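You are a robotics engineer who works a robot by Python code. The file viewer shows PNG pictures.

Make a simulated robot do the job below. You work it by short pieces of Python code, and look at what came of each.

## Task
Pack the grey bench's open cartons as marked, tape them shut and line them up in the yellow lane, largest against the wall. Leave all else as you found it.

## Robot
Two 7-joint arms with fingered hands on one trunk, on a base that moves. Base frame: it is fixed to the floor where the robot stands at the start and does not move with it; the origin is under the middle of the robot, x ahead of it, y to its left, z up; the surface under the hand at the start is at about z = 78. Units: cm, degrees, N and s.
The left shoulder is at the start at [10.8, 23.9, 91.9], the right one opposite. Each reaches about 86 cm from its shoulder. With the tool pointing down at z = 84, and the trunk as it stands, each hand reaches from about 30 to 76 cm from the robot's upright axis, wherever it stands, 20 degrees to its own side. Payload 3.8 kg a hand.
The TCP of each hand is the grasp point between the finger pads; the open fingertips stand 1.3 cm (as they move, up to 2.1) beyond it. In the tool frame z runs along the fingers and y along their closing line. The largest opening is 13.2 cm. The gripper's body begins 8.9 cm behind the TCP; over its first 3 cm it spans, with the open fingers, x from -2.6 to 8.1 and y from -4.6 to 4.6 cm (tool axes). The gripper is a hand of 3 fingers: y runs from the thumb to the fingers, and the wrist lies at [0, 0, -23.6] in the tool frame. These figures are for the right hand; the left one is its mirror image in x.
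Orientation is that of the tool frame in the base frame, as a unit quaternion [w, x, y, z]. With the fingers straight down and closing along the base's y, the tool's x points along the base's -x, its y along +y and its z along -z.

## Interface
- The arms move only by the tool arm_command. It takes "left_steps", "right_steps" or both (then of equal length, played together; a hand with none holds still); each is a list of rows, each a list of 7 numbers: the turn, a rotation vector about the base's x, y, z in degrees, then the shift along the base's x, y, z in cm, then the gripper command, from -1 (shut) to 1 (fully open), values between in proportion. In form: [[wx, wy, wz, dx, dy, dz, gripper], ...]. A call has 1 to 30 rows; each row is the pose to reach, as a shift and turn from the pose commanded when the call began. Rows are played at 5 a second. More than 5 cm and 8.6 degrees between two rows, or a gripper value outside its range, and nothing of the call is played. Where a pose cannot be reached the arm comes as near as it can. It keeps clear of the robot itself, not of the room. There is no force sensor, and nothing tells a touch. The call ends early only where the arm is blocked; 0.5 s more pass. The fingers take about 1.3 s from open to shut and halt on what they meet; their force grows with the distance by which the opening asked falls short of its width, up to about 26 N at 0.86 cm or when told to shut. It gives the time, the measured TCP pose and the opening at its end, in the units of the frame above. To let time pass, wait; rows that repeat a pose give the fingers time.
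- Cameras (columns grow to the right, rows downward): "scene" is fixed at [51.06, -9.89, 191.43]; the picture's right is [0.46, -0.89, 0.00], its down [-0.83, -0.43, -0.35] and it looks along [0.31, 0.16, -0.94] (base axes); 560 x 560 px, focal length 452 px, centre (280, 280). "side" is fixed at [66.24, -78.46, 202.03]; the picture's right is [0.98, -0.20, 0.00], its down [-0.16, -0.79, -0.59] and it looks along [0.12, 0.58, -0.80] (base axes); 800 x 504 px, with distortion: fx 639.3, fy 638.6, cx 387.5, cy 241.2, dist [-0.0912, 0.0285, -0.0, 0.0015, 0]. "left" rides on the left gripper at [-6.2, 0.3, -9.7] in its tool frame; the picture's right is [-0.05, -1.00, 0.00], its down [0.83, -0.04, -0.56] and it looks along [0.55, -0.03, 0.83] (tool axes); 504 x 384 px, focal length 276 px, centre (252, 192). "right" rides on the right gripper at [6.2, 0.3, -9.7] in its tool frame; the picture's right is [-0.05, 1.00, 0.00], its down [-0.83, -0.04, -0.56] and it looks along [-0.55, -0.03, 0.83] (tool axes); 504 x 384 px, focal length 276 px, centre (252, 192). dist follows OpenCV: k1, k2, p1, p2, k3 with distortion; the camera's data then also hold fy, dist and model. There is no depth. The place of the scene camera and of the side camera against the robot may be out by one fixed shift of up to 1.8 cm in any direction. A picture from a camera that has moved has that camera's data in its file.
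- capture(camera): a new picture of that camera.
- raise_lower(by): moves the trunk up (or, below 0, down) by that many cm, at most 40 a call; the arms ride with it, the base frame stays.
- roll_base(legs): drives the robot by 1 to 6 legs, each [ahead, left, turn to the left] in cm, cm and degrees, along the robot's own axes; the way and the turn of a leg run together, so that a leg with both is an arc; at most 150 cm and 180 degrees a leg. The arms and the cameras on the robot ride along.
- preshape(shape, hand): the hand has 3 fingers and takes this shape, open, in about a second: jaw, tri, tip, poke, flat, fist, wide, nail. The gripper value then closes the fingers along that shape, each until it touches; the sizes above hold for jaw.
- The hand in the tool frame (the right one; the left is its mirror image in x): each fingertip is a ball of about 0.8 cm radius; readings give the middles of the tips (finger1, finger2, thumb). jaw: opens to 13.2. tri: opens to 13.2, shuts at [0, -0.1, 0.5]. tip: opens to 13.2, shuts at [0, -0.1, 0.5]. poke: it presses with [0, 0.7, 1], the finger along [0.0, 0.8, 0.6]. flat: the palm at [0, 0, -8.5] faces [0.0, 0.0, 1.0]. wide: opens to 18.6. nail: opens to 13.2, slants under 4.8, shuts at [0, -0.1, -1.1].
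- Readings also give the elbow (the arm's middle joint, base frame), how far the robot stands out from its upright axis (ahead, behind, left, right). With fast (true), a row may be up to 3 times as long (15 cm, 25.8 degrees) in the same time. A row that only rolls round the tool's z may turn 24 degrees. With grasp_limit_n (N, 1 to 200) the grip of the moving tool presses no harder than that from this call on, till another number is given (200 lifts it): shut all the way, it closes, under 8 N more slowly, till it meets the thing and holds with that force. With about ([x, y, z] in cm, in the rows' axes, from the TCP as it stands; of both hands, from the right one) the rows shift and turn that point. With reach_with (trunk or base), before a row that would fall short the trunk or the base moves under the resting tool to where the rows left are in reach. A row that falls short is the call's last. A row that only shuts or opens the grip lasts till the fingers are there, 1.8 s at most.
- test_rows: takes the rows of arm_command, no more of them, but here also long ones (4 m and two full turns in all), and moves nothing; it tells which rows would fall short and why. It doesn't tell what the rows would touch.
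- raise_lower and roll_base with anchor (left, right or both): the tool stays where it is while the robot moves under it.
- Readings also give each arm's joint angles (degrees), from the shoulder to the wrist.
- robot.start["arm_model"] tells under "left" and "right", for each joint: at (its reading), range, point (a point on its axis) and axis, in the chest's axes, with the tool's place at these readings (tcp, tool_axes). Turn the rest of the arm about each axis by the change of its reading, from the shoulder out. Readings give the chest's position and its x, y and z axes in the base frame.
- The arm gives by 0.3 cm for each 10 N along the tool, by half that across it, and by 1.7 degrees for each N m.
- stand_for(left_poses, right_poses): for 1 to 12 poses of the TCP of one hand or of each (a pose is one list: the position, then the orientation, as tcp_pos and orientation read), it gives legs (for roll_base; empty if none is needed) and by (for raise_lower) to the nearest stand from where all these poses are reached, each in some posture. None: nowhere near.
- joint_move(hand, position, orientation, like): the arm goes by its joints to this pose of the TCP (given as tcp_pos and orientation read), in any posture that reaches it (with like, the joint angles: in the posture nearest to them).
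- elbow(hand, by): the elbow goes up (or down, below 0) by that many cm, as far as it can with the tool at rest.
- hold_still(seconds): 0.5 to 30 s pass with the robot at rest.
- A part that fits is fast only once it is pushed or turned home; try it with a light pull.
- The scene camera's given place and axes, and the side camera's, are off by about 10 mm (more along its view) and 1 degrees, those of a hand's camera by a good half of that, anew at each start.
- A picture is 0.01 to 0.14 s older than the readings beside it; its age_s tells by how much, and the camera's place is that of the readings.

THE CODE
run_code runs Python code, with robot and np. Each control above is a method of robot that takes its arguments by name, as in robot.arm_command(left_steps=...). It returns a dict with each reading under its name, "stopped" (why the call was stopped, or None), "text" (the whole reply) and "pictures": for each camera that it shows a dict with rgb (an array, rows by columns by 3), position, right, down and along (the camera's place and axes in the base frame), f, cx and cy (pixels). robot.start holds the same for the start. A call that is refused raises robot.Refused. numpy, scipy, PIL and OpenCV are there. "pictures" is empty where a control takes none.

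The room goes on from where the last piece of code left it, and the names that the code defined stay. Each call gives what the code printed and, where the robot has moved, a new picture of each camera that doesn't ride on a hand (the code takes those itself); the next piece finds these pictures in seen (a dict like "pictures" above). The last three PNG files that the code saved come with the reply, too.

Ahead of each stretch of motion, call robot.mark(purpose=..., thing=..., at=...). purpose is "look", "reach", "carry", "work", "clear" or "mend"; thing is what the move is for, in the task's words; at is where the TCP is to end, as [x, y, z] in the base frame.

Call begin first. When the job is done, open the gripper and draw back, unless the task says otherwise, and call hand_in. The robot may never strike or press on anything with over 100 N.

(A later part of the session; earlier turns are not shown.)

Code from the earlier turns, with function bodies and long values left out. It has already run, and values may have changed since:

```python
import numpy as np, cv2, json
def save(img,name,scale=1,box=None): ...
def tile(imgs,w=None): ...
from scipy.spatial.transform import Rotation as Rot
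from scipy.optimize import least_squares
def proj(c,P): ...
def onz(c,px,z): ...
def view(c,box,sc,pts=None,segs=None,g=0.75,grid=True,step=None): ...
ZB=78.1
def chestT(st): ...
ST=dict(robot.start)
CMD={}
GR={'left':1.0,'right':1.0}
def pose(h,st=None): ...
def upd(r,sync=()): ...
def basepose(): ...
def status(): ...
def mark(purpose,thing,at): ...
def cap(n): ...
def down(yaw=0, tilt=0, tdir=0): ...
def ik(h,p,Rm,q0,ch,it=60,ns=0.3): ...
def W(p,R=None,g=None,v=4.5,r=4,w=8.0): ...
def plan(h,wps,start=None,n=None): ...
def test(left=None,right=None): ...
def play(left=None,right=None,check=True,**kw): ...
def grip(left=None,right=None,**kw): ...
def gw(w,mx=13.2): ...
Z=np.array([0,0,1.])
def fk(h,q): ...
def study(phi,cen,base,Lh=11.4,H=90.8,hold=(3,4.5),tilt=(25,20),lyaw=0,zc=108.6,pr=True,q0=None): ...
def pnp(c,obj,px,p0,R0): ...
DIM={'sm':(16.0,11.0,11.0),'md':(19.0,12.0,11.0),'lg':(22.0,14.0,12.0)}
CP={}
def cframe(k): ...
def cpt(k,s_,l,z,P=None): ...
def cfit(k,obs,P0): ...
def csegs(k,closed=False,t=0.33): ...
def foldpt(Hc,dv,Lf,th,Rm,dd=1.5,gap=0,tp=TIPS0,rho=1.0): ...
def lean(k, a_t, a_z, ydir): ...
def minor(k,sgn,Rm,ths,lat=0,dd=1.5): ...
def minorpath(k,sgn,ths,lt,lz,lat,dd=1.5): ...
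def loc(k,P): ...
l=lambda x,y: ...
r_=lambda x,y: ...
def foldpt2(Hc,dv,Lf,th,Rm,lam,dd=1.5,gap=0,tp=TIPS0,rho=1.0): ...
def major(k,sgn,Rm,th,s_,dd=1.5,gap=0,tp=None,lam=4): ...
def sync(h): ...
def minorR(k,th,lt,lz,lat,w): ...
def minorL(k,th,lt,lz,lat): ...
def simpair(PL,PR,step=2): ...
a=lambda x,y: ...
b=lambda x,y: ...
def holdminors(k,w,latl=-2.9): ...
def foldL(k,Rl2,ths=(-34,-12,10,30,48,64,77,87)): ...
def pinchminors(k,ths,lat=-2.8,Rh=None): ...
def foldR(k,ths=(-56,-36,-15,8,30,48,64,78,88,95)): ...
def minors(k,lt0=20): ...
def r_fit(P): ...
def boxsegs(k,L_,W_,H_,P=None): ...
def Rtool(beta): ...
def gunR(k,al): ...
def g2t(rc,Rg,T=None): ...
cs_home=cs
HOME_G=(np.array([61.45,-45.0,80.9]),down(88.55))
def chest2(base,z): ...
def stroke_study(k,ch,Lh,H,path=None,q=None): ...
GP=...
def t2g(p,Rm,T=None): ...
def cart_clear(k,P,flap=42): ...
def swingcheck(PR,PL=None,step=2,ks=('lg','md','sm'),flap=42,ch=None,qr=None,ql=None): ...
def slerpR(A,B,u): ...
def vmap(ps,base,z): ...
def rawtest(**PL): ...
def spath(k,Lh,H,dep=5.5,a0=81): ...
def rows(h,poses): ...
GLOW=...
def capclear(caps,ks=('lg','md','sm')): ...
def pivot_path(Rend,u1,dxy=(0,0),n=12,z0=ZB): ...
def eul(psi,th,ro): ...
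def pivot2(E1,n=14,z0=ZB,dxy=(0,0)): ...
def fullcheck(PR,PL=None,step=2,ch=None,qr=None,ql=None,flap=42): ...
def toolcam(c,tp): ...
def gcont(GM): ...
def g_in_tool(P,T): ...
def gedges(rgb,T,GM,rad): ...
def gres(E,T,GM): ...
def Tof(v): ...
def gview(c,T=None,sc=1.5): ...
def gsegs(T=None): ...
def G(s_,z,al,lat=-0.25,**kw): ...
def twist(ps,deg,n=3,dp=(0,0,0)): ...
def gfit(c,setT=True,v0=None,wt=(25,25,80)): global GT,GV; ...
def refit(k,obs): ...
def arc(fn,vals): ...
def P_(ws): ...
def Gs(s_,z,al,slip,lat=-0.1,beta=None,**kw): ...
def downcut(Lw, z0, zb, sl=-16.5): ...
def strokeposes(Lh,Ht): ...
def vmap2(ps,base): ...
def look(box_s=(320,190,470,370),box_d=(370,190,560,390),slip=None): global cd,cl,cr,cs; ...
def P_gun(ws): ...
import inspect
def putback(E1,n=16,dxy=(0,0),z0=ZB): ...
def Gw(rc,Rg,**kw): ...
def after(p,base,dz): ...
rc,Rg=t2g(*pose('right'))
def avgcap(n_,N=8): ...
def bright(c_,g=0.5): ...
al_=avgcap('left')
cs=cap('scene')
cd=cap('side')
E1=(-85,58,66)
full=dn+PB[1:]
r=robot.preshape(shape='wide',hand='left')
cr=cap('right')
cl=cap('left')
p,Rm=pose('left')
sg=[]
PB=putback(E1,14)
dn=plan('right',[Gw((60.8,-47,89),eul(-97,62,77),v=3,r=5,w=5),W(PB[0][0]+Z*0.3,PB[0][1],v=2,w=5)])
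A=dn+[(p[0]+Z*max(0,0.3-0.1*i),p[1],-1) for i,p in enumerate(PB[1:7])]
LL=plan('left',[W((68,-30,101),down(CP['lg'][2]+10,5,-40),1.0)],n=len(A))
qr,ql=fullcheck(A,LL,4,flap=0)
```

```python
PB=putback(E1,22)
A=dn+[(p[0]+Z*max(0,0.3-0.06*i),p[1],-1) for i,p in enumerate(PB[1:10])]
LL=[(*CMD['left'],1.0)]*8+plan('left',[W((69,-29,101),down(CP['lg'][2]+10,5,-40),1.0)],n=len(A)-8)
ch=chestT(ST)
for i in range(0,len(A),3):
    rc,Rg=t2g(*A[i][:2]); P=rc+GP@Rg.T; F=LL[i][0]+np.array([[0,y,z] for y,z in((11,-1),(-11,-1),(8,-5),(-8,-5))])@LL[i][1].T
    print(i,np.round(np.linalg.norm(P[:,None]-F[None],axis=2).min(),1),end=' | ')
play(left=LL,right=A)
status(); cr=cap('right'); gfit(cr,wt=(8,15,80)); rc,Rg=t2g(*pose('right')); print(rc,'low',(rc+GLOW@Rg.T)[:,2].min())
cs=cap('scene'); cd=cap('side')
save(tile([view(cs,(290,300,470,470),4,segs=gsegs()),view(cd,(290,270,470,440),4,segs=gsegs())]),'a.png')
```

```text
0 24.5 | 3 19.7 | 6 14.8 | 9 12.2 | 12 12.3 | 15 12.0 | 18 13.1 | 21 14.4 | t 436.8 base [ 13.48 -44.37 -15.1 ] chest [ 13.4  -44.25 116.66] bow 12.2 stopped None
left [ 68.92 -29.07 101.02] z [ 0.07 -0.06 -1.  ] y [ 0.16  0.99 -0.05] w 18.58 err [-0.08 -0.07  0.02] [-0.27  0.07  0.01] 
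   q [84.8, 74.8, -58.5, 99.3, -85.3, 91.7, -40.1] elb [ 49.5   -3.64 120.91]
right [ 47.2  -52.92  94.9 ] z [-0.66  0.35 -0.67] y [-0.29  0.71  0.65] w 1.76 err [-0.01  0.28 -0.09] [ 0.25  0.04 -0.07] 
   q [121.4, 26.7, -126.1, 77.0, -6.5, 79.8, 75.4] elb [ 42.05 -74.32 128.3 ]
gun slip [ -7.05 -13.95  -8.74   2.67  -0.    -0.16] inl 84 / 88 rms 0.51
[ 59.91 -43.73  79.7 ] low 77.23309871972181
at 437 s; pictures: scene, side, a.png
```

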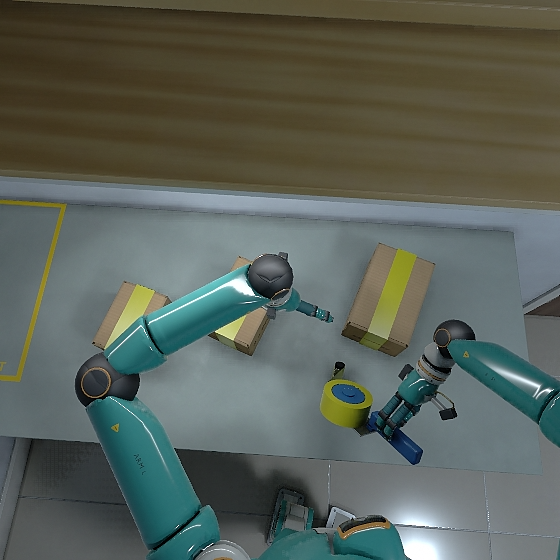

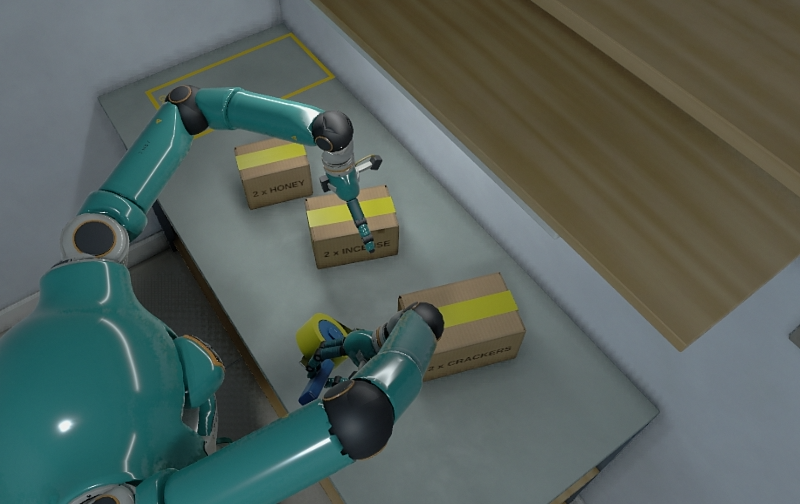

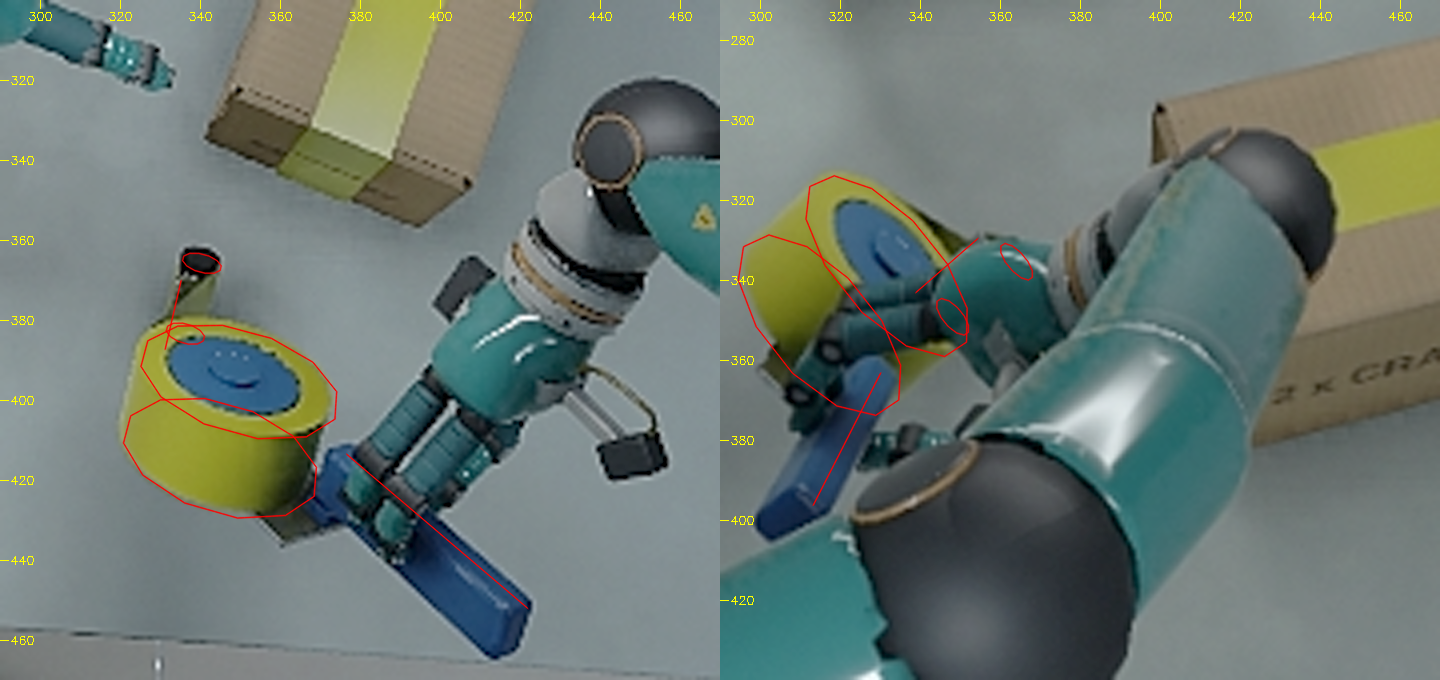

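```python
v0=np.array([-3.41,-7.9,-10.69,2.7,0.04,-0.16]); v1=np.array([-6,-12,-9,2.67,0,-0.16])
A=[]
for i,u in enumerate(np.linspace(1,0,23)[10:]):
    f=min(1,(i+1)/10); T=Tof(v0+(v1-v0)*f)
    Rg=eul(*(np.array(E1)*u)); rc=HOME_G[0].copy()+np.r_[-0.5,0.4,0]*f; rc[2]=ZB-(GLOW@Rg.T)[:,2].min()
    A.append((*g2t(rc,Rg,T),-1))
A=A[:-1]+plan('right',[W(A[-1][0],A[-1][1])],start=A[-2],n=2)
pp=[CMD['right']]+A
print([(round(float(np.linalg.norm(a[0]-b[0])),1),round(float(np.degrees(Rot.from_matrix(a[1]@b[1].T).magnitude())),1)) for a,b in zip(pp[:-1],pp[1:])])
p,Rm=A[-1][:2]; print(p,Rm[:,2],'tips z',[round(float((p+Rm@np.array(t))[2]-0.8),2) for t in ([1.2,1.7,0.5],[-1.2,1.7,0.5],[0,-1.8,0.4],[1.2,4,0.5],[-1.2,4,0.5],[0,-4,0.4])])
print(test(right=A))
```

```text
[(1.5, 6.3), (1.5, 6.2), (1.6, 6.2), (1.6, 6.1), (1.6, 6.0), (1.7, 6.0), (1.7, 5.9), (1.7, 5.9), (1.8, 5.8), (1.8, 5.7), (1.9, 5.8), (1.9, 5.7), (0.9, 2.8), (0.9, 2.8)]
[ 56.88 -66.04  81.52] [-0.11  0.2  -0.97] tips z [80.12, 80.63, 80.17, 80.33, 80.84, 79.97]
(True, 'every row is in reach')
at 437 s; pictures: scene, side
```

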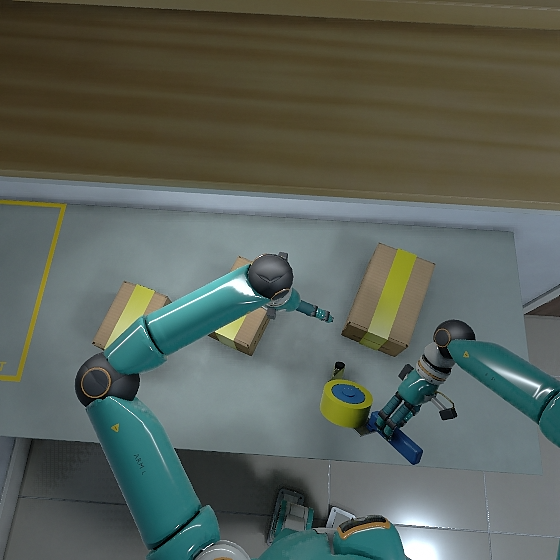

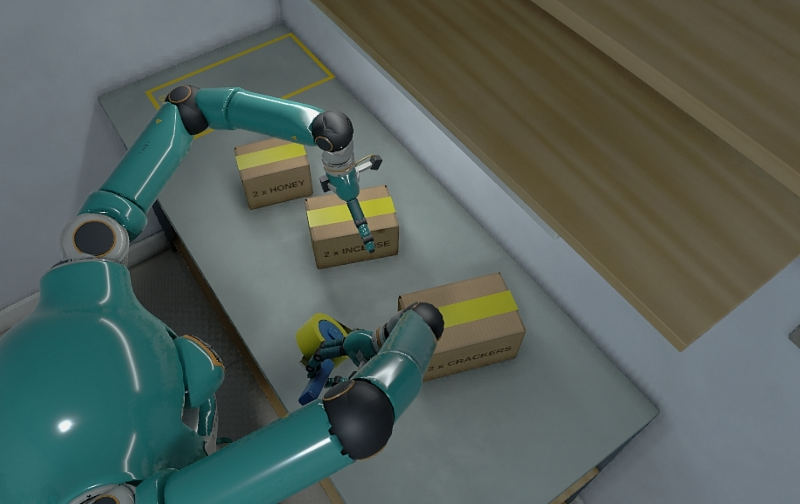

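```python
play(right=A)
status(); cr=cap('right'); gfit(cr,wt=(8,15,80)); rc,Rg=t2g(*pose('right')); print(rc,np.round(Rg,3),'low',(rc+GLOW@Rg.T)[:,2].min())
cs=cap('scene'); cd=cap('side')
save(tile([view(cs,(310,330,490,470),4,segs=gsegs()),view(cs_home,(310,330,490,470),4,segs=gsegs())]),'a.png')
```

```text
t 440.0 base [ 13.48 -44.37 -15.1 ] chest [ 13.44 -44.38 116.66] bow 12.5 stopped None
left [ 68.99 -29.03 101.05] z [ 0.07 -0.06 -1.  ] y [ 0.16  0.99 -0.05] w 18.58 err [-0.01 -0.03  0.05] [-0.27  0.07  0.01] 
   q [85.1, 75.1, -58.3, 99.5, -85.2, 91.8, -39.9] elb [ 49.8   -3.56 120.63]
right [ 57.02 -65.9   81.64] z [-0.12  0.2  -0.97] y [-0.99 -0.14  0.09] w 1.83 err [0.14 0.14 0.12] [0.11 0.09 0.1 ] 
   q [109.9, 40.2, -121.5, 84.0, -49.4, 48.2, 19.1] elb [ 39.97 -82.94 123.12]
gun slip [ -5.5  -12.98  -5.52   2.68   0.01  -0.17] inl 83 / 88 rms 0.44
[ 59.72 -44.23  80.74] [[ 0.04 -1.   -0.  ]
 [-1.   -0.04 -0.01]
 [ 0.01  0.   -1.  ]] low 77.931424993372
at 440 s; pictures: scene, side, a.png
```

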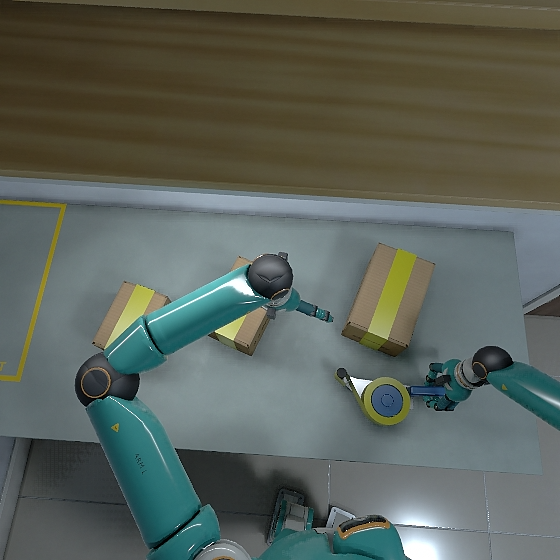

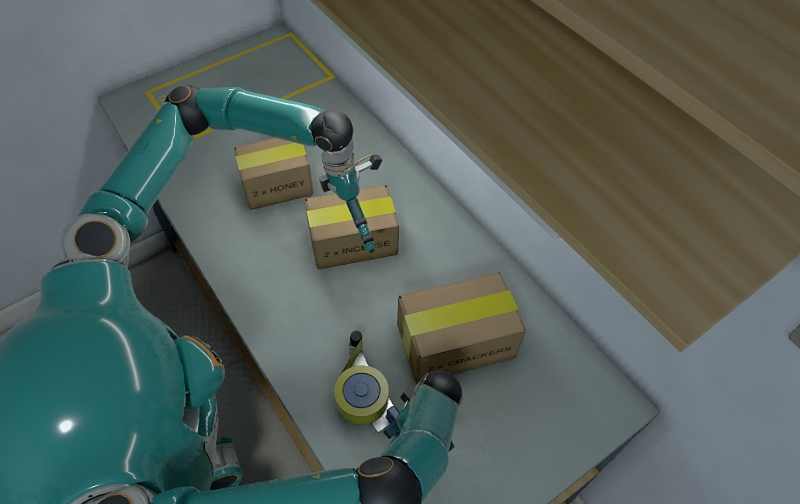

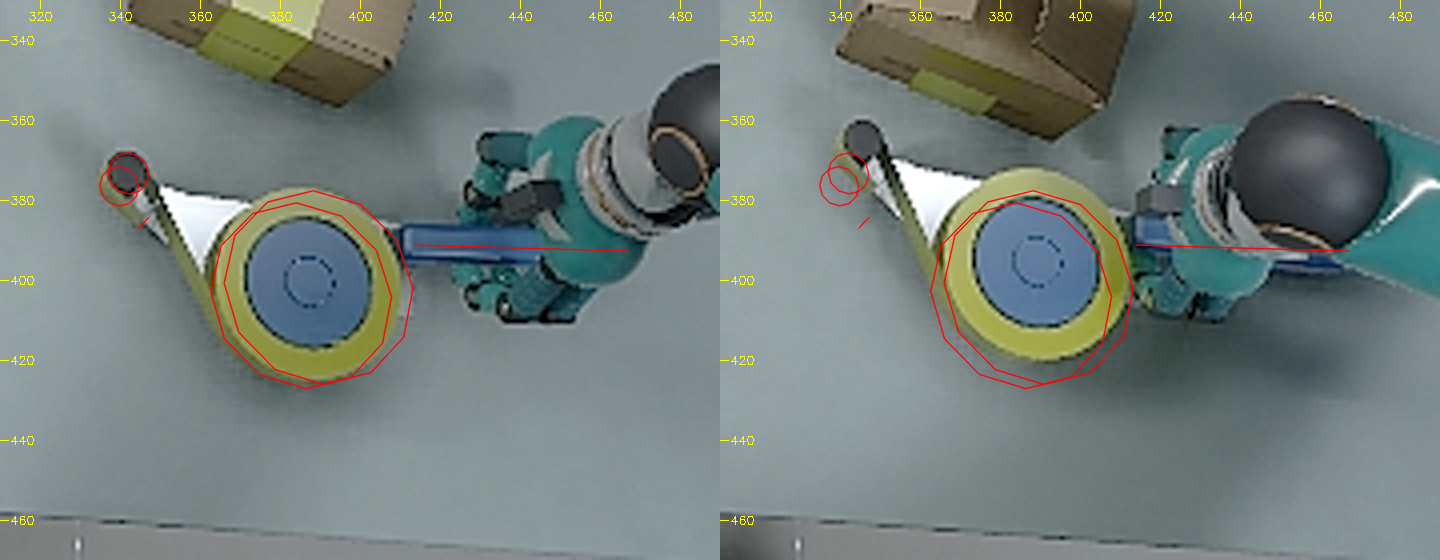

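```python
YL=47.7
keys=[('lg carry',(66,25,103),-75),('lg over',(88,YL,91),-90),('lg set',(90,YL,88),-90),('lg up',(88,YL,94),-90),('md hov',(74.4,-19.7,93),-22),('md',(74.4,-19.7,87),-22),('md carry',(68,-5,101),-40),('md set',(73.5,YL,87),-90),('sm',(67.8,6.2,87),-16),('sm set',(58.5,YL,87),-90),('sm up',(57,YL,94),-90)]
for base in [(13.3,10,-33),(13.3,13,-38),(13.3,10,-38)]:
  for z in (110,):
    ch=chest2(base,z); q=ST['left_joint angles']; print(base,z)
    for nm,p,yw in keys:
        q,e,el=ik('left',p,down(yw),q,ch); print('  ',nm,'e %.1f'%e,np.round(q).astype(int),np.round(el))
    ps=[(np.array(p,float),down(yw),1.0) for nm,p,yw in keys]
    print(rawtest(left=vmap(ps[:8],base,z)))
print([ (k_,v) for k_,v in ST.items() if 'stands' in k_ or 'out' in k_])
```

```text
(13.3, 10, -33) 110
   lg carry e 0.0 [  82  118  -42  117  -63   95 -102] [ 50.  50. 122.]
   lg over e 2.7 [  50   97  -28   51  -84   91 -172] [ 57.  47. 113.]
   lg set e 4.1 [  49   91  -20   47  -94   91 -172] [ 58.  46. 110.]
   lg up e 2.9 [  54   99  -29   50  -84   94 -172] [ 56.  47. 114.]
   md hov e 0.0 [ 115   23  -62   26 -100   98  -51] [ 57.   5. 113.]
   md e 0.0 [112  24 -72  29 -92  90 -50] [ 58.   5. 111.]
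   md carry e 0.0 [125  63 -83  89 -72  94 -44] [ 63.  24. 122.]
   md set e 0.0 [ 101  127 -103   95  -71   69 -162] [ 46.  54. 120.]
   sm e 0.0 [108  80 -87 111 -82  77 -20] [ 63.  35. 117.]
   sm set e 1.1 [  60  147  -88  124  -59   43 -166] [ 38.  50. 131.]
   sm up e 6.3 [  88  147  -87  123  -70   74 -154] [ 35.  54. 125.]
left hand would fall short: row 2, 3, 4 (row 2: joint 7 at its end (1 is at the shoulder); short by 2.2 cm and 1.0 degrees; another posture of the arm reaches the last pose; with reach_with the robot looks for a place from which the rows are in reach)
(13.3, 13, -38) 110
   lg carry e 0.0 [  80  123  -43  120  -60   92 -100] [ 51.  51. 124.]
   lg over e 0.3 [  29   95    0   52  -90   96 -172] [ 58.  49. 111.]
   lg set e 2.1 [  38   97  -20   49  -82   88 -172] [ 59.  48. 112.]
   lg up e 0.5 [  31   97    0   51  -90   99 -172] [ 58.  48. 113.]
   md hov e 0.0 [ 114   25  -60   25 -102   98  -51] [ 58.   5. 113.]
   md e 0.0 [111  26 -70  28 -94  91 -48] [ 58.   6. 110.]
   md carry e 0.0 [123  66 -82  89 -72  95 -41] [ 65.  25. 121.]
   md set e 0.0 [ 101  133 -104   99  -72   69 -159] [ 46.  55. 121.]
   sm e 0.0 [107  83 -85 112 -83  78 -17] [ 65.  35. 117.]
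   sm set e 4.0 [  66  147  -95  126  -67   44 -157] [ 40.  52. 130.]
   sm up e 9.6 [  80  147  -85  125  -68   70 -149] [ 39.  54. 127.]
left hand would fall short: row 2, 3, 4 (row 2: joint 7 at its end (1 is at the shoulder); short by 1.1 cm and 1.0 degrees; another posture of the arm reaches the last pose; with reach_with the robot looks for a place from which the rows are in reach)
(13.3, 10, -38) 110
   lg carry e 0.0 [  82  129  -49  120  -59   90 -107] [ 48.  49. 125.]
   lg over e 3.2 [ 153  113 -147   59  -73   79 -172] [ 56.  46. 118.]
   lg set e 4.9 [ 140  108 -147   58  -63   69 -172] [ 57.  44. 119.]
   lg up e 3.1 [ 161  114 -147   57  -78   86 -172] [ 56.  46. 118.]
   md hov e 0.0 [ 126   37 -109   45  -57   82  -46] [ 60.   6. 119.]
   md e 0.0 [ 118   37 -100   46  -67   79  -43] [ 61.   7. 115.]
   md carry e 0.0 [132  71 -94  94 -67  89 -43] [ 64.  25. 124.]
   md set e 0.0 [ 109  135 -110   95  -74   72 -164] [ 45.  53. 119.]
   sm e 0.0 [109  89 -90 116 -82  75 -19] [ 63.  35. 118.]
   sm set e 3.8 [  57  147  -94  121  -54   41 -172] [ 42.  47. 131.]
   sm up e 10.3 [  73  147  -93  110  -55   68 -172] [ 40.  50. 128.]
left hand would fall short: row 2, 3, 4 (row 2: joint 7 at its end (1 is at the shoulder); short by 3.3 cm and 2.0 degrees; another posture of the arm reaches the last pose; with reach_with the robot looks for a place from which the rows are in reach)
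[('stands out', [57.6, 28.0, 55.3, 38.3]), ("left joints allow a turn about the tool's z of", [130.0, -210.0]), ("right joints allow a turn about the tool's z of", [170.0, -200.0])]
at 440 s; pictures: scene, side
```

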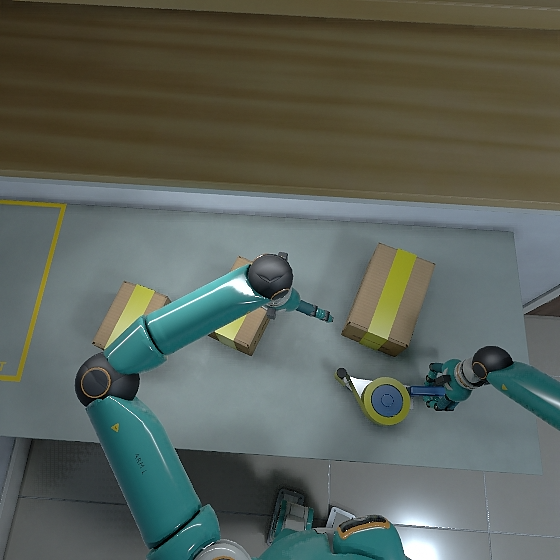

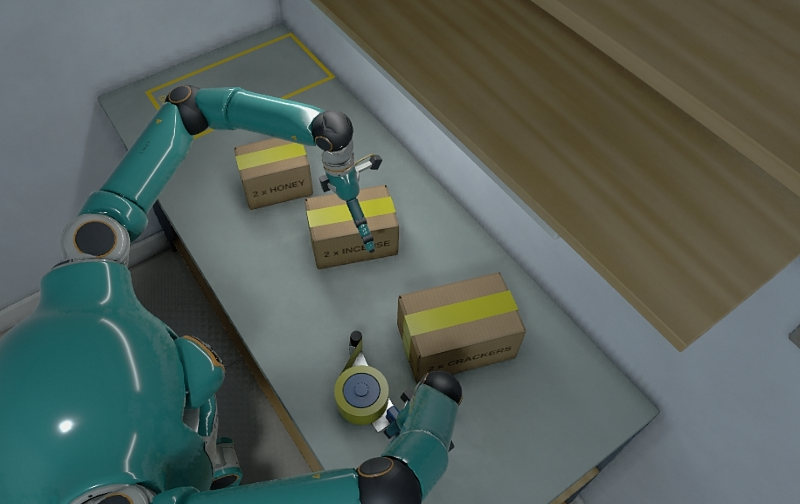

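```python
S2=(13.3,10,-33); S3=(11,11,-8); ZT=109.5
S1=tuple(basepose())
k1=[('mid',(70,-38,101),80),('lg hov',(78.2,-54.9,93),161),('lg',(78.2,-54.9,88),161),('lg lift',(67,-40,103),140)]
k2=[('lg carry',(68,25,103),110),('lg over',(87,YL,91),90),('lg set',(89.5,YL,88),90),('lg up',(87.5,YL,93.5),90),('md hov',(73.5,-19,93),158),('md',(74.4,-19.7,87),158),('md carry',(70,-5,101),140),('md set',(73,YL,87),90),('md up',(72,YL,94),90),('sm',(67.8,6.2,87),164),('sm lift',(66,6.2,92),150)]
k3=[('sm carry',(58,35,92),120),('sm set',(58,YL,87),90),('sm up',(57,YL,94),90)]
q=ST['left_joint angles']; allp=[]
for base,keys in((S1,k1),(S2,k2),(S3,k3)):
    ch=chest2(base,ZT); print(base)
    for nm,p,yw in keys:
        q,e,el=ik('left',p,down(yw),q,ch); print('  ',nm,'e %.1f'%e,np.round(q).astype(int),np.round(el))
    allp+=vmap([(np.array(p,float),down(yw),1.0) for nm,p,yw in keys],base,ZT)
print(rawtest(left=allp[:12]))
print(rawtest(left=allp[:2]+allp[11:]))
for yw in (0,180):
  q2=q.copy()
  for p in((50.5,YL,83.5),(63,YL,83.5)):
    q2,e,el=ik('left',p,down(yw,30,0),q2,ch); print(yw,p,'e %.1f'%e,np.round(q2).astype(int),np.round(el))
```

```text
(np.float64(13.476340332510405), np.float64(-44.371446350579475), -15.099999999999998)
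   mid e 0.0 [124  69 -80  93 -72  96  57] [ 56. -12. 121.]
   lg hov e 0.0 [124  31 -93  43 -70  88 123] [ 58. -33. 117.]
   lg e 0.0 [120  30 -94  45 -71  83 124] [ 58. -33. 114.]
   lg lift e 0.0 [135  69 -92  97 -65  91 120] [ 54. -13. 125.]
(13.3, 10, -33)
   lg carry e 0.0 [123 114 -80 114 -68 101  82] [ 52.  49. 120.]
   lg over e 0.0 [100 102 -95  50 -65  83   1] [ 57.  46. 117.]
   lg set e 0.0 [ 93  93 -92  35 -62  83  -5] [ 60.  42. 114.]
   lg up e 0.0 [100 101 -89  46 -69  88   0] [ 58.  45. 117.]
   md hov e 0.0 [123  31 -90  39 -72  90 135] [ 59.   7. 116.]
   md e 0.0 [118  26 -92  32 -73  85 131] [ 58.   6. 112.]
   md carry e 0.0 [133  63 -94  84 -66  90 130] [ 62.  24. 124.]
   md set e 0.0 [ 103  128 -103   96  -72   71   18] [ 45.  54. 120.]
   md up e 0.0 [ 96 133 -88  97 -69  80  17] [ 43.  54. 122.]
   sm e 0.0 [105  81 -80 111 -83  81 161] [ 63.  35. 115.]
   sm lift e 0.0 [115  83 -84 114 -77  83 149] [ 62.  36. 118.]
(11, 11, -8)
   sm carry e 0.0 [112  93 -83 120 -77  83  89] [ 40.  59. 118.]
   sm set e 0.0 [100 107 -85 114 -80  74  37] [ 33.  63. 118.]
   sm up e 0.0 [104 111 -77 115 -74  85  36] [ 31.  63. 119.]
every row is in reach
every row is in reach
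0 (50.5, 47.7, 83.5) e 1.9 [  24  139  -47  144 -164   20   28] [ 29.  56. 131.]
0 (63, 47.7, 83.5) e 0.0 [   4  126  -12  124 -119   27  -14] [ 33.  59. 125.]
180 (50.5, 47.7, 83.5) e 1.5 [ 145  147 -140  144 -125   62  132] [ 14.  64. 107.]
180 (63, 47.7, 83.5) e 0.0 [ 109  113 -108  127 -121   43  152] [ 30.  64. 118.]
at 440 s; pictures: scene, side
```

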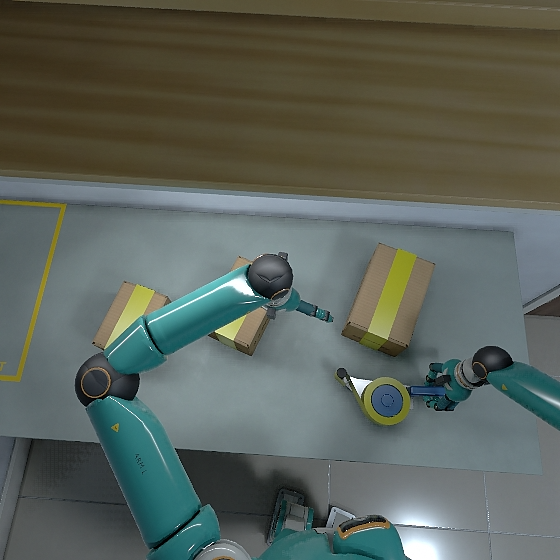

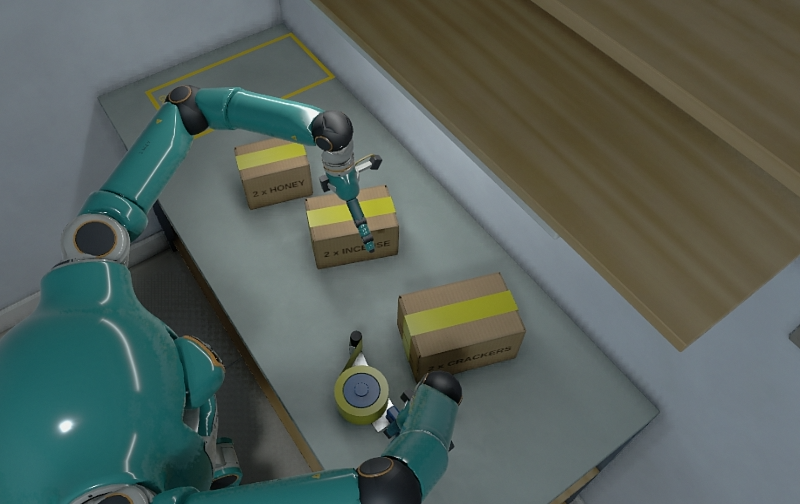

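```python
p0,R0_=CMD['right']
RR=plan('right',[W(p0,R0_,gw(6.0),r=0),W(p0-R0_[:,2]*8,R0_,v=2.5,r=4),W((45,-77,104),R0_,gw(8),v=3.5)])
LL=plan('left',[W((70,-36,101),down(76),1.0,w=8.4,r=0.1),W((72,-48,101),down(180+CP['lg'][2]),1.0,w=8.4)])
print(len(RR),len(LL),simpair(LL,RR,4))
mark('clear','tape gun',RR[-1][0])
play(left=LL,right=RR)
mark('reach','large carton',CMD['left'][0]-7*Z)
r=robot.raise_lower(by=-7); upd(r,('left','right')); status()
cs=cap('scene'); cd=cap('side'); cl=cap('left'); cr=cap('right')
save(tile([view(cl,(0,0,504,384),1.6),view(cr,(0,0,504,384),1.6)]),'a.png')
```

```text
14 22 [(32.6, 0.0, 0.0), (31.4, 0.0, 0.0), (34.1, 0.0, 0.0), (36.3, 0.0, 0.0), (33.9, 0.0, 0.0), (30.5, 0.0, 0.0), (30.1, 0.0, 0.0)]
t 446.1 base [ 13.47 -44.37 -15.1 ] chest [ 16.94 -45.29 109.25] bow 24.8 stopped None
left [ 71.99 -48.    93.96] z [-0.  0. -1.] y [-0.32 -0.95 -0.  ] w 18.58 err [0. 0. 0.] [0. 0. 0.] 
   q [109.9, 48.4, -63.5, 79.6, -88.6, 100.6, 141.7] elb [ 59.71 -21.34 112.02]
right [ 45.03 -76.85  97.17] z [-0.12  0.2  -0.97] y [-0.99 -0.14  0.09] w 7.89 err [0. 0. 0.] [0. 0. 0.] 
   q [104.3, 88.8, -61.6, 119.8, -60.9, 92.2, 36.2] elb [ 24.07 -99.54 116.41]
(k, L_, W_, H_, P=None)
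at 446 s; pictures: scene, side, a.png
```

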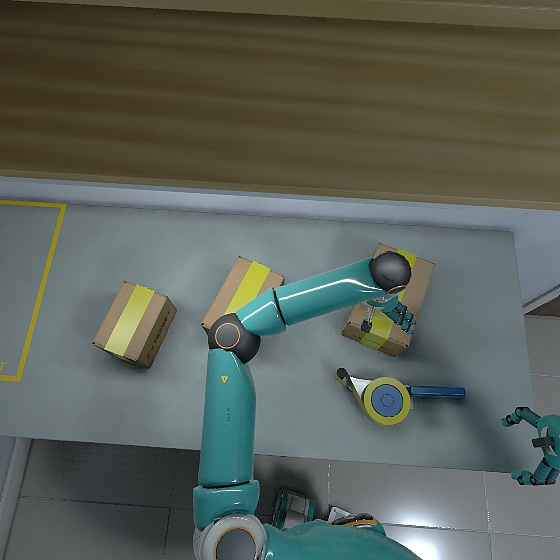

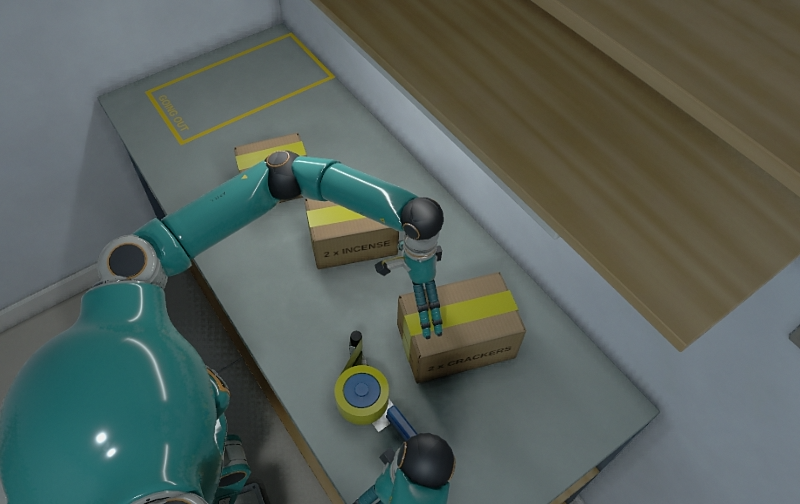

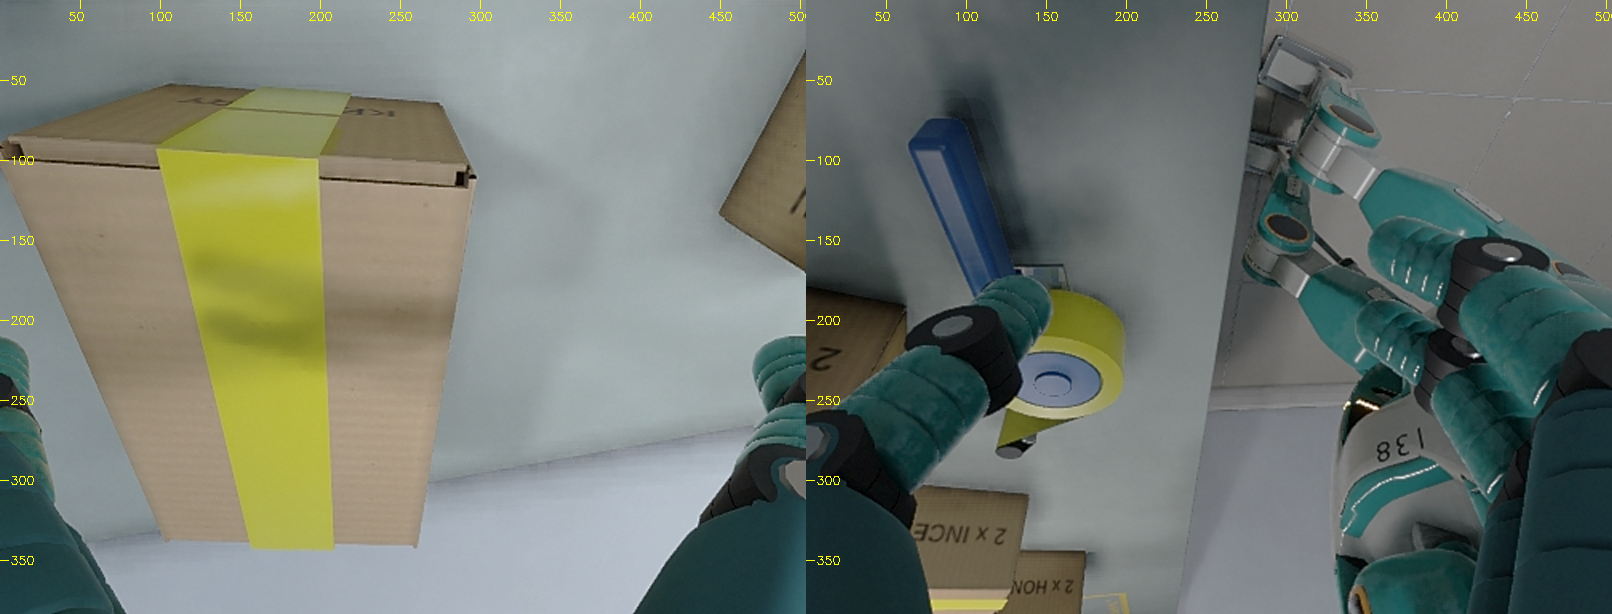

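```python
def fitbox(k,obs,free=True):
    L_,W_,H_=DIM[k]; d0=np.array([L_+0.3,W_+0.3,H_+0.35])
    def f(P):
        d=P[3:6]
        return np.r_[np.concatenate([(proj(c,cpt(k,s[0]*d[0]/2,s[1]*d[1]/2,ZB+s[2]*d[2],P[:3]))[0]-np.array(px)) for c,s,px in obs]),(d-d0)*(3 if free else 30)]
    so=least_squares(f,np.r_[CP[k],d0],loss='soft_l1'); print(k,np.round(so.x,2),np.round(so.fun[:-3],1)); return so.x
x=fitbox('lg',[(cl,(1,1,1),(296,110)),(cl,(-1,-1,1),(102,338)),(cl,(-1,1,1),(261,341)),(cl,(1,-1,0),(105,52.5)),(cl,(1,1,0),(275,64.4))])
save(tile([view(cl,(0,30,330,370),2.6,segs=boxsegs('lg',*x[3:6],x[:3])),view(cs,(330,230,450,370),6,segs=boxsegs('lg',*x[3:6],x[:3]))]),'a.png')
# the lane's corners in both fixed cameras
save(tile([view(cd,(135,20,345,155),5),view(cs,(0,190,90,390),4)]),'b.png')
```

```text
lg [ 77.76 -55.02 -18.93  21.7   14.42  12.37] [-0.1 -0.9 -0.  -0.2 -0.5  0.7  0.1  0.7  0.7  0.3]
at 446 s; pictures: a.png, b.png
```

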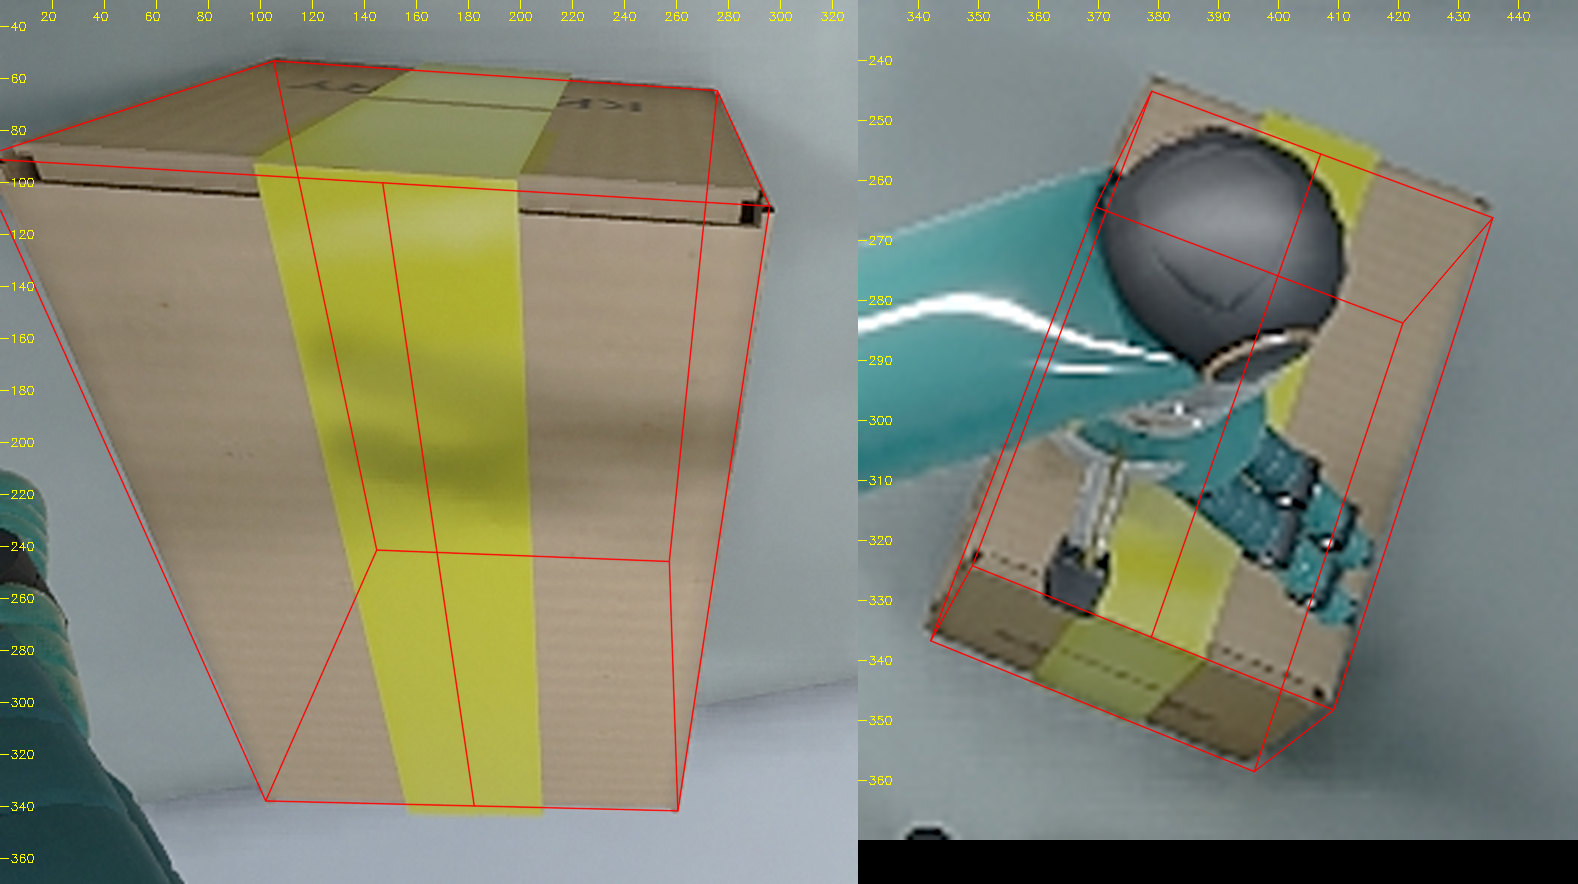

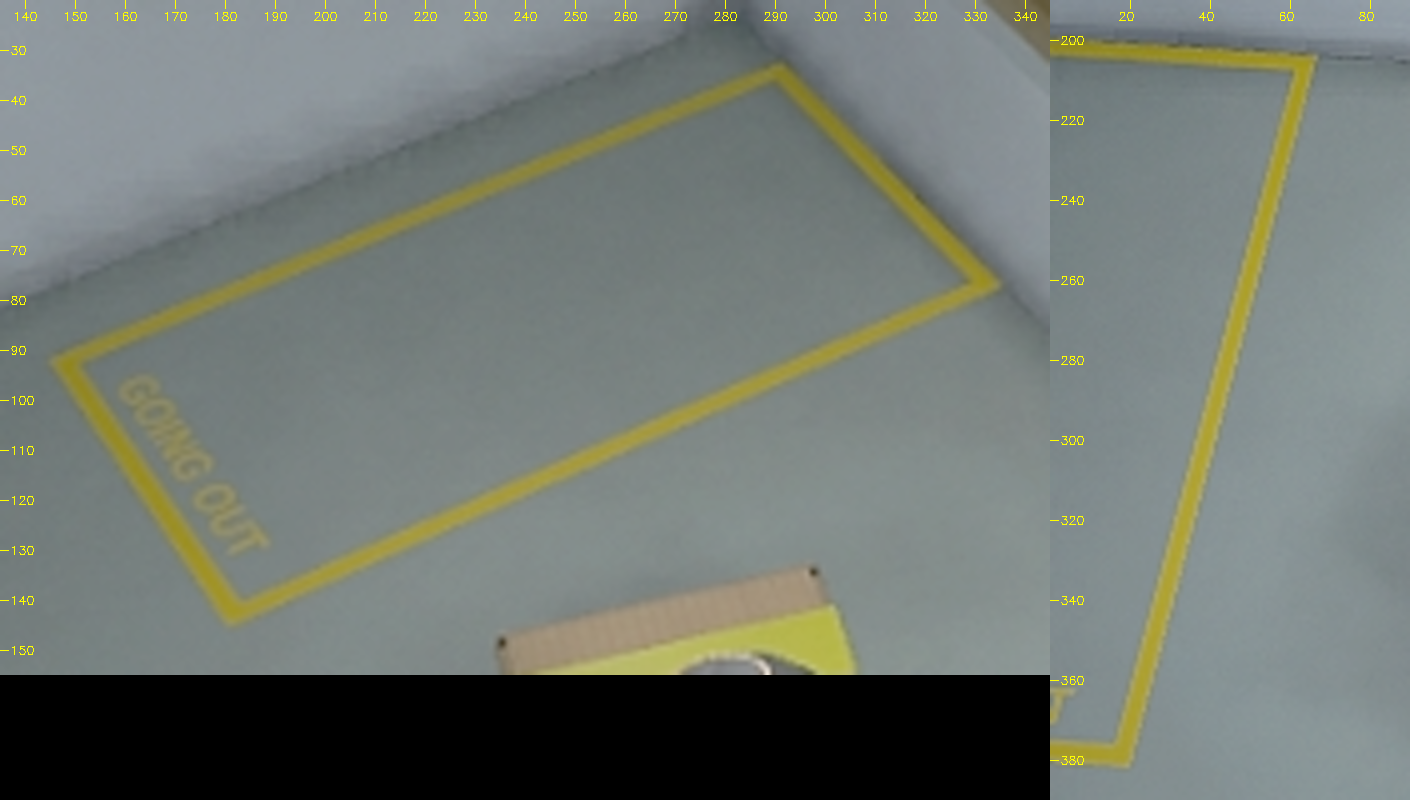

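```python
for px in [(145,92.3),(291.3,32.6),(335,77),(181.3,145)]: print('side',np.round(onz(cd,px,ZB),2))
for px in [(66.8,204),(20.3,381.8)]: print('scene',np.round(onz(cs,px,ZB),2))
for px in [(250.5,86.5),(262,74),(500,73),(500,62.5)]: print('left cam',np.round(onz(al_,px,ZB),2))
CP['lg']=np.array([78.05,-55.0,-19.0]); Rg_=down(180+CP['lg'][2]); pg=np.array([*CP['lg'][:2],87.8])
A=plan('left',[W(pg+Z*5,Rg_,1.0,v=3,r=2.5),W(pg,Rg_,1.0,v=2)])
mark('reach','large carton',pg)
play(left=A)
cl=cap('left'); status()
save(tile([view(cl,(0,0,504,384),1.6)]),'a.png')
```

```text
side [53.07 60.86 78.1 ]
side [102.96  61.17  78.1 ]
side [102.94  34.37  78.1 ]
side [53.26 34.13 78.1 ]
scene [103.21  34.49  78.1 ]
scene [53.12 34.34 78.1 ]
left cam [53.15 34.45 78.1 ]
left cam [54.43 35.74 78.1 ]
left cam [82.81 34.46 78.1 ]
left cam [82.05 35.67 78.1 ]
t 447.9 base [ 13.48 -44.37 -15.1 ] chest [ 16.99 -45.29 109.24] bow 24.8 stopped None
left [ 78.21 -55.03  87.86] z [ 0.  0. -1.] y [-0.33 -0.94 -0.  ] w 18.58 err [ 0.16 -0.03  0.06] [ 0.11 -0.04 -0.27] 
   q [112.0, 28.3, -68.4, 44.5, -94.5, 93.5, 125.5] elb [ 58.38 -32.46 110.13]
right [ 45.   -76.98  96.91] z [-0.12  0.2  -0.97] y [-0.99 -0.14  0.09] w 7.89 err [-0.03 -0.13 -0.26] [0.09 0.07 0.  ] 
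   q [104.3, 88.8, -61.8, 119.7, -60.9, 92.1, 36.0] elb [ 24.07 -99.54 116.41]
at 448 s; pictures: scene, side, a.png
```

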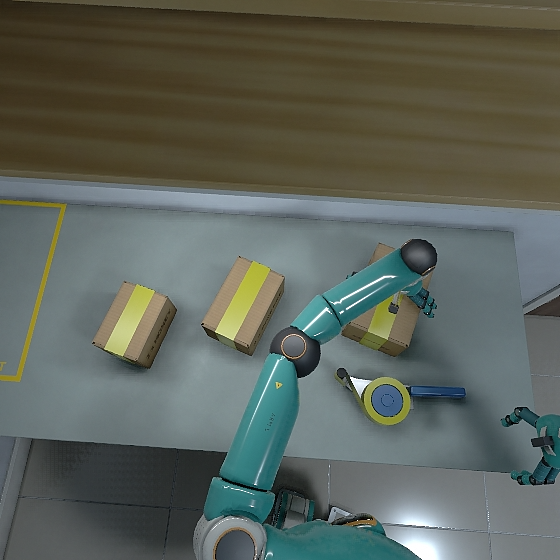

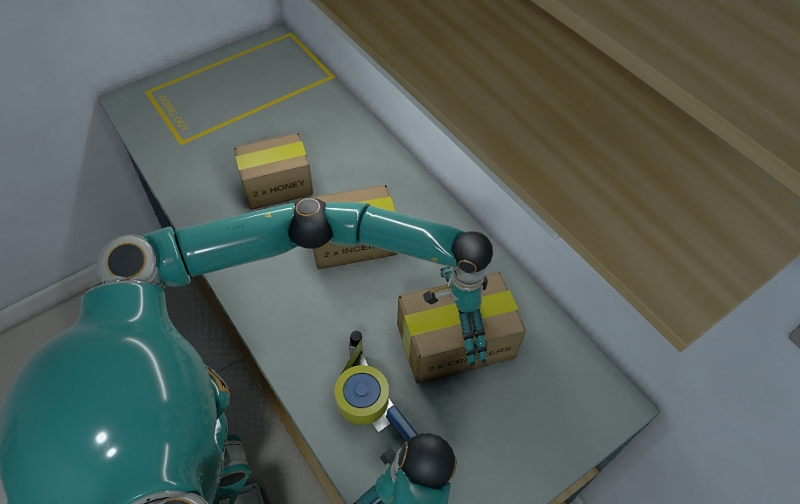

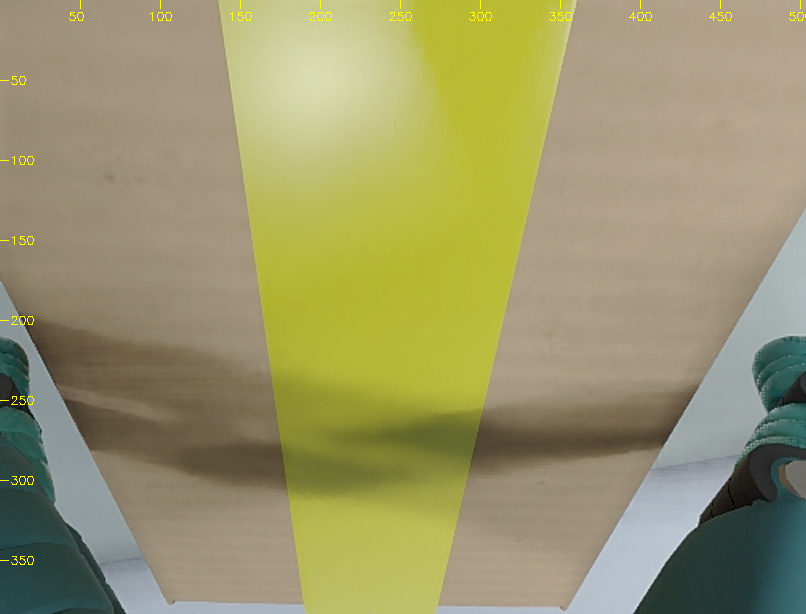

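```python
grip(left=-1,grasp_limit_n=20); status(); print(ST['left_fingertips'])
cl0=cap('left')
if 13.3<ST['left_opening']<15.2 if 'left_opening' in ST else True:
    mark('carry','large carton to the lane',pg+Z*3)
    play(left=plan('left',[W(pg+Z*3,Rg_,-1,v=1.2)])); status(); print(ST['left_fingertips'])
cl=cap('left'); cr=cap('right'); cd=cap('side')
save(tile([view(cl0,(0,0,504,384),1.5),view(cl,(0,0,504,384),1.5)]),'a.png')
save(tile([view(cd,(380,240,550,400),4.5),view(cr,(0,130,200,384),3)]),'b.png')
```

```text
t 449.8 base [ 13.48 -44.37 -15.1 ] chest [ 16.96 -45.3  109.24] bow 24.8 stopped None
left [ 78.08 -55.09  87.95] z [-0. -0. -1.] y [-0.33 -0.94  0.  ] w 15.87 err [ 0.03 -0.09  0.15] [-0.11  0.04 -0.27] 
   q [112.1, 28.4, -68.3, 44.5, -94.4, 93.5, 125.5] elb [ 58.38 -32.46 110.13]
right [ 44.98 -77.01  96.89] z [-0.12  0.2  -0.97] y [-0.99 -0.14  0.09] w 7.89 err [-0.05 -0.15 -0.28] [0.09 0.07 0.  ] 
   q [104.3, 88.8, -61.8, 119.7, -60.9, 92.1, 36.0] elb [ 24.07 -99.54 116.41]
[[-1.2, 8.82, -0.47], [1.14, 8.69, -0.26], [0.11, -8.66, -0.29]]
t 451.1 base [ 13.48 -44.37 -15.1 ] chest [ 16.99 -45.27 109.24] bow 24.8 stopped None
left [ 78.02 -54.97  90.94] z [ 0.  0. -1.] y [-0.33 -0.94 -0.  ] w 14.84 err [-0.03  0.03  0.14] [ 0.11 -0.04 -0.27] 
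   q [114.6, 28.8, -67.8, 43.8, -93.6, 96.1, 125.3] elb [ 58.38 -32.79 111.48]
right [ 45.   -76.97  96.9 ] z [-0.12  0.2  -0.97] y [-0.99 -0.14  0.09] w 7.89 err [-0.03 -0.12 -0.27] [0.09 0.07 0.  ] 
   q [104.3, 88.8, -61.8, 119.7, -60.9, 92.1, 36.0] elb [ 24.07 -99.54 116.41]
[[-1.18, 7.99, 0.09], [1.14, 8.13, 0.1], [0.06, -7.86, 0.21]]
at 451 s; pictures: scene, side, a.png, b.png
```

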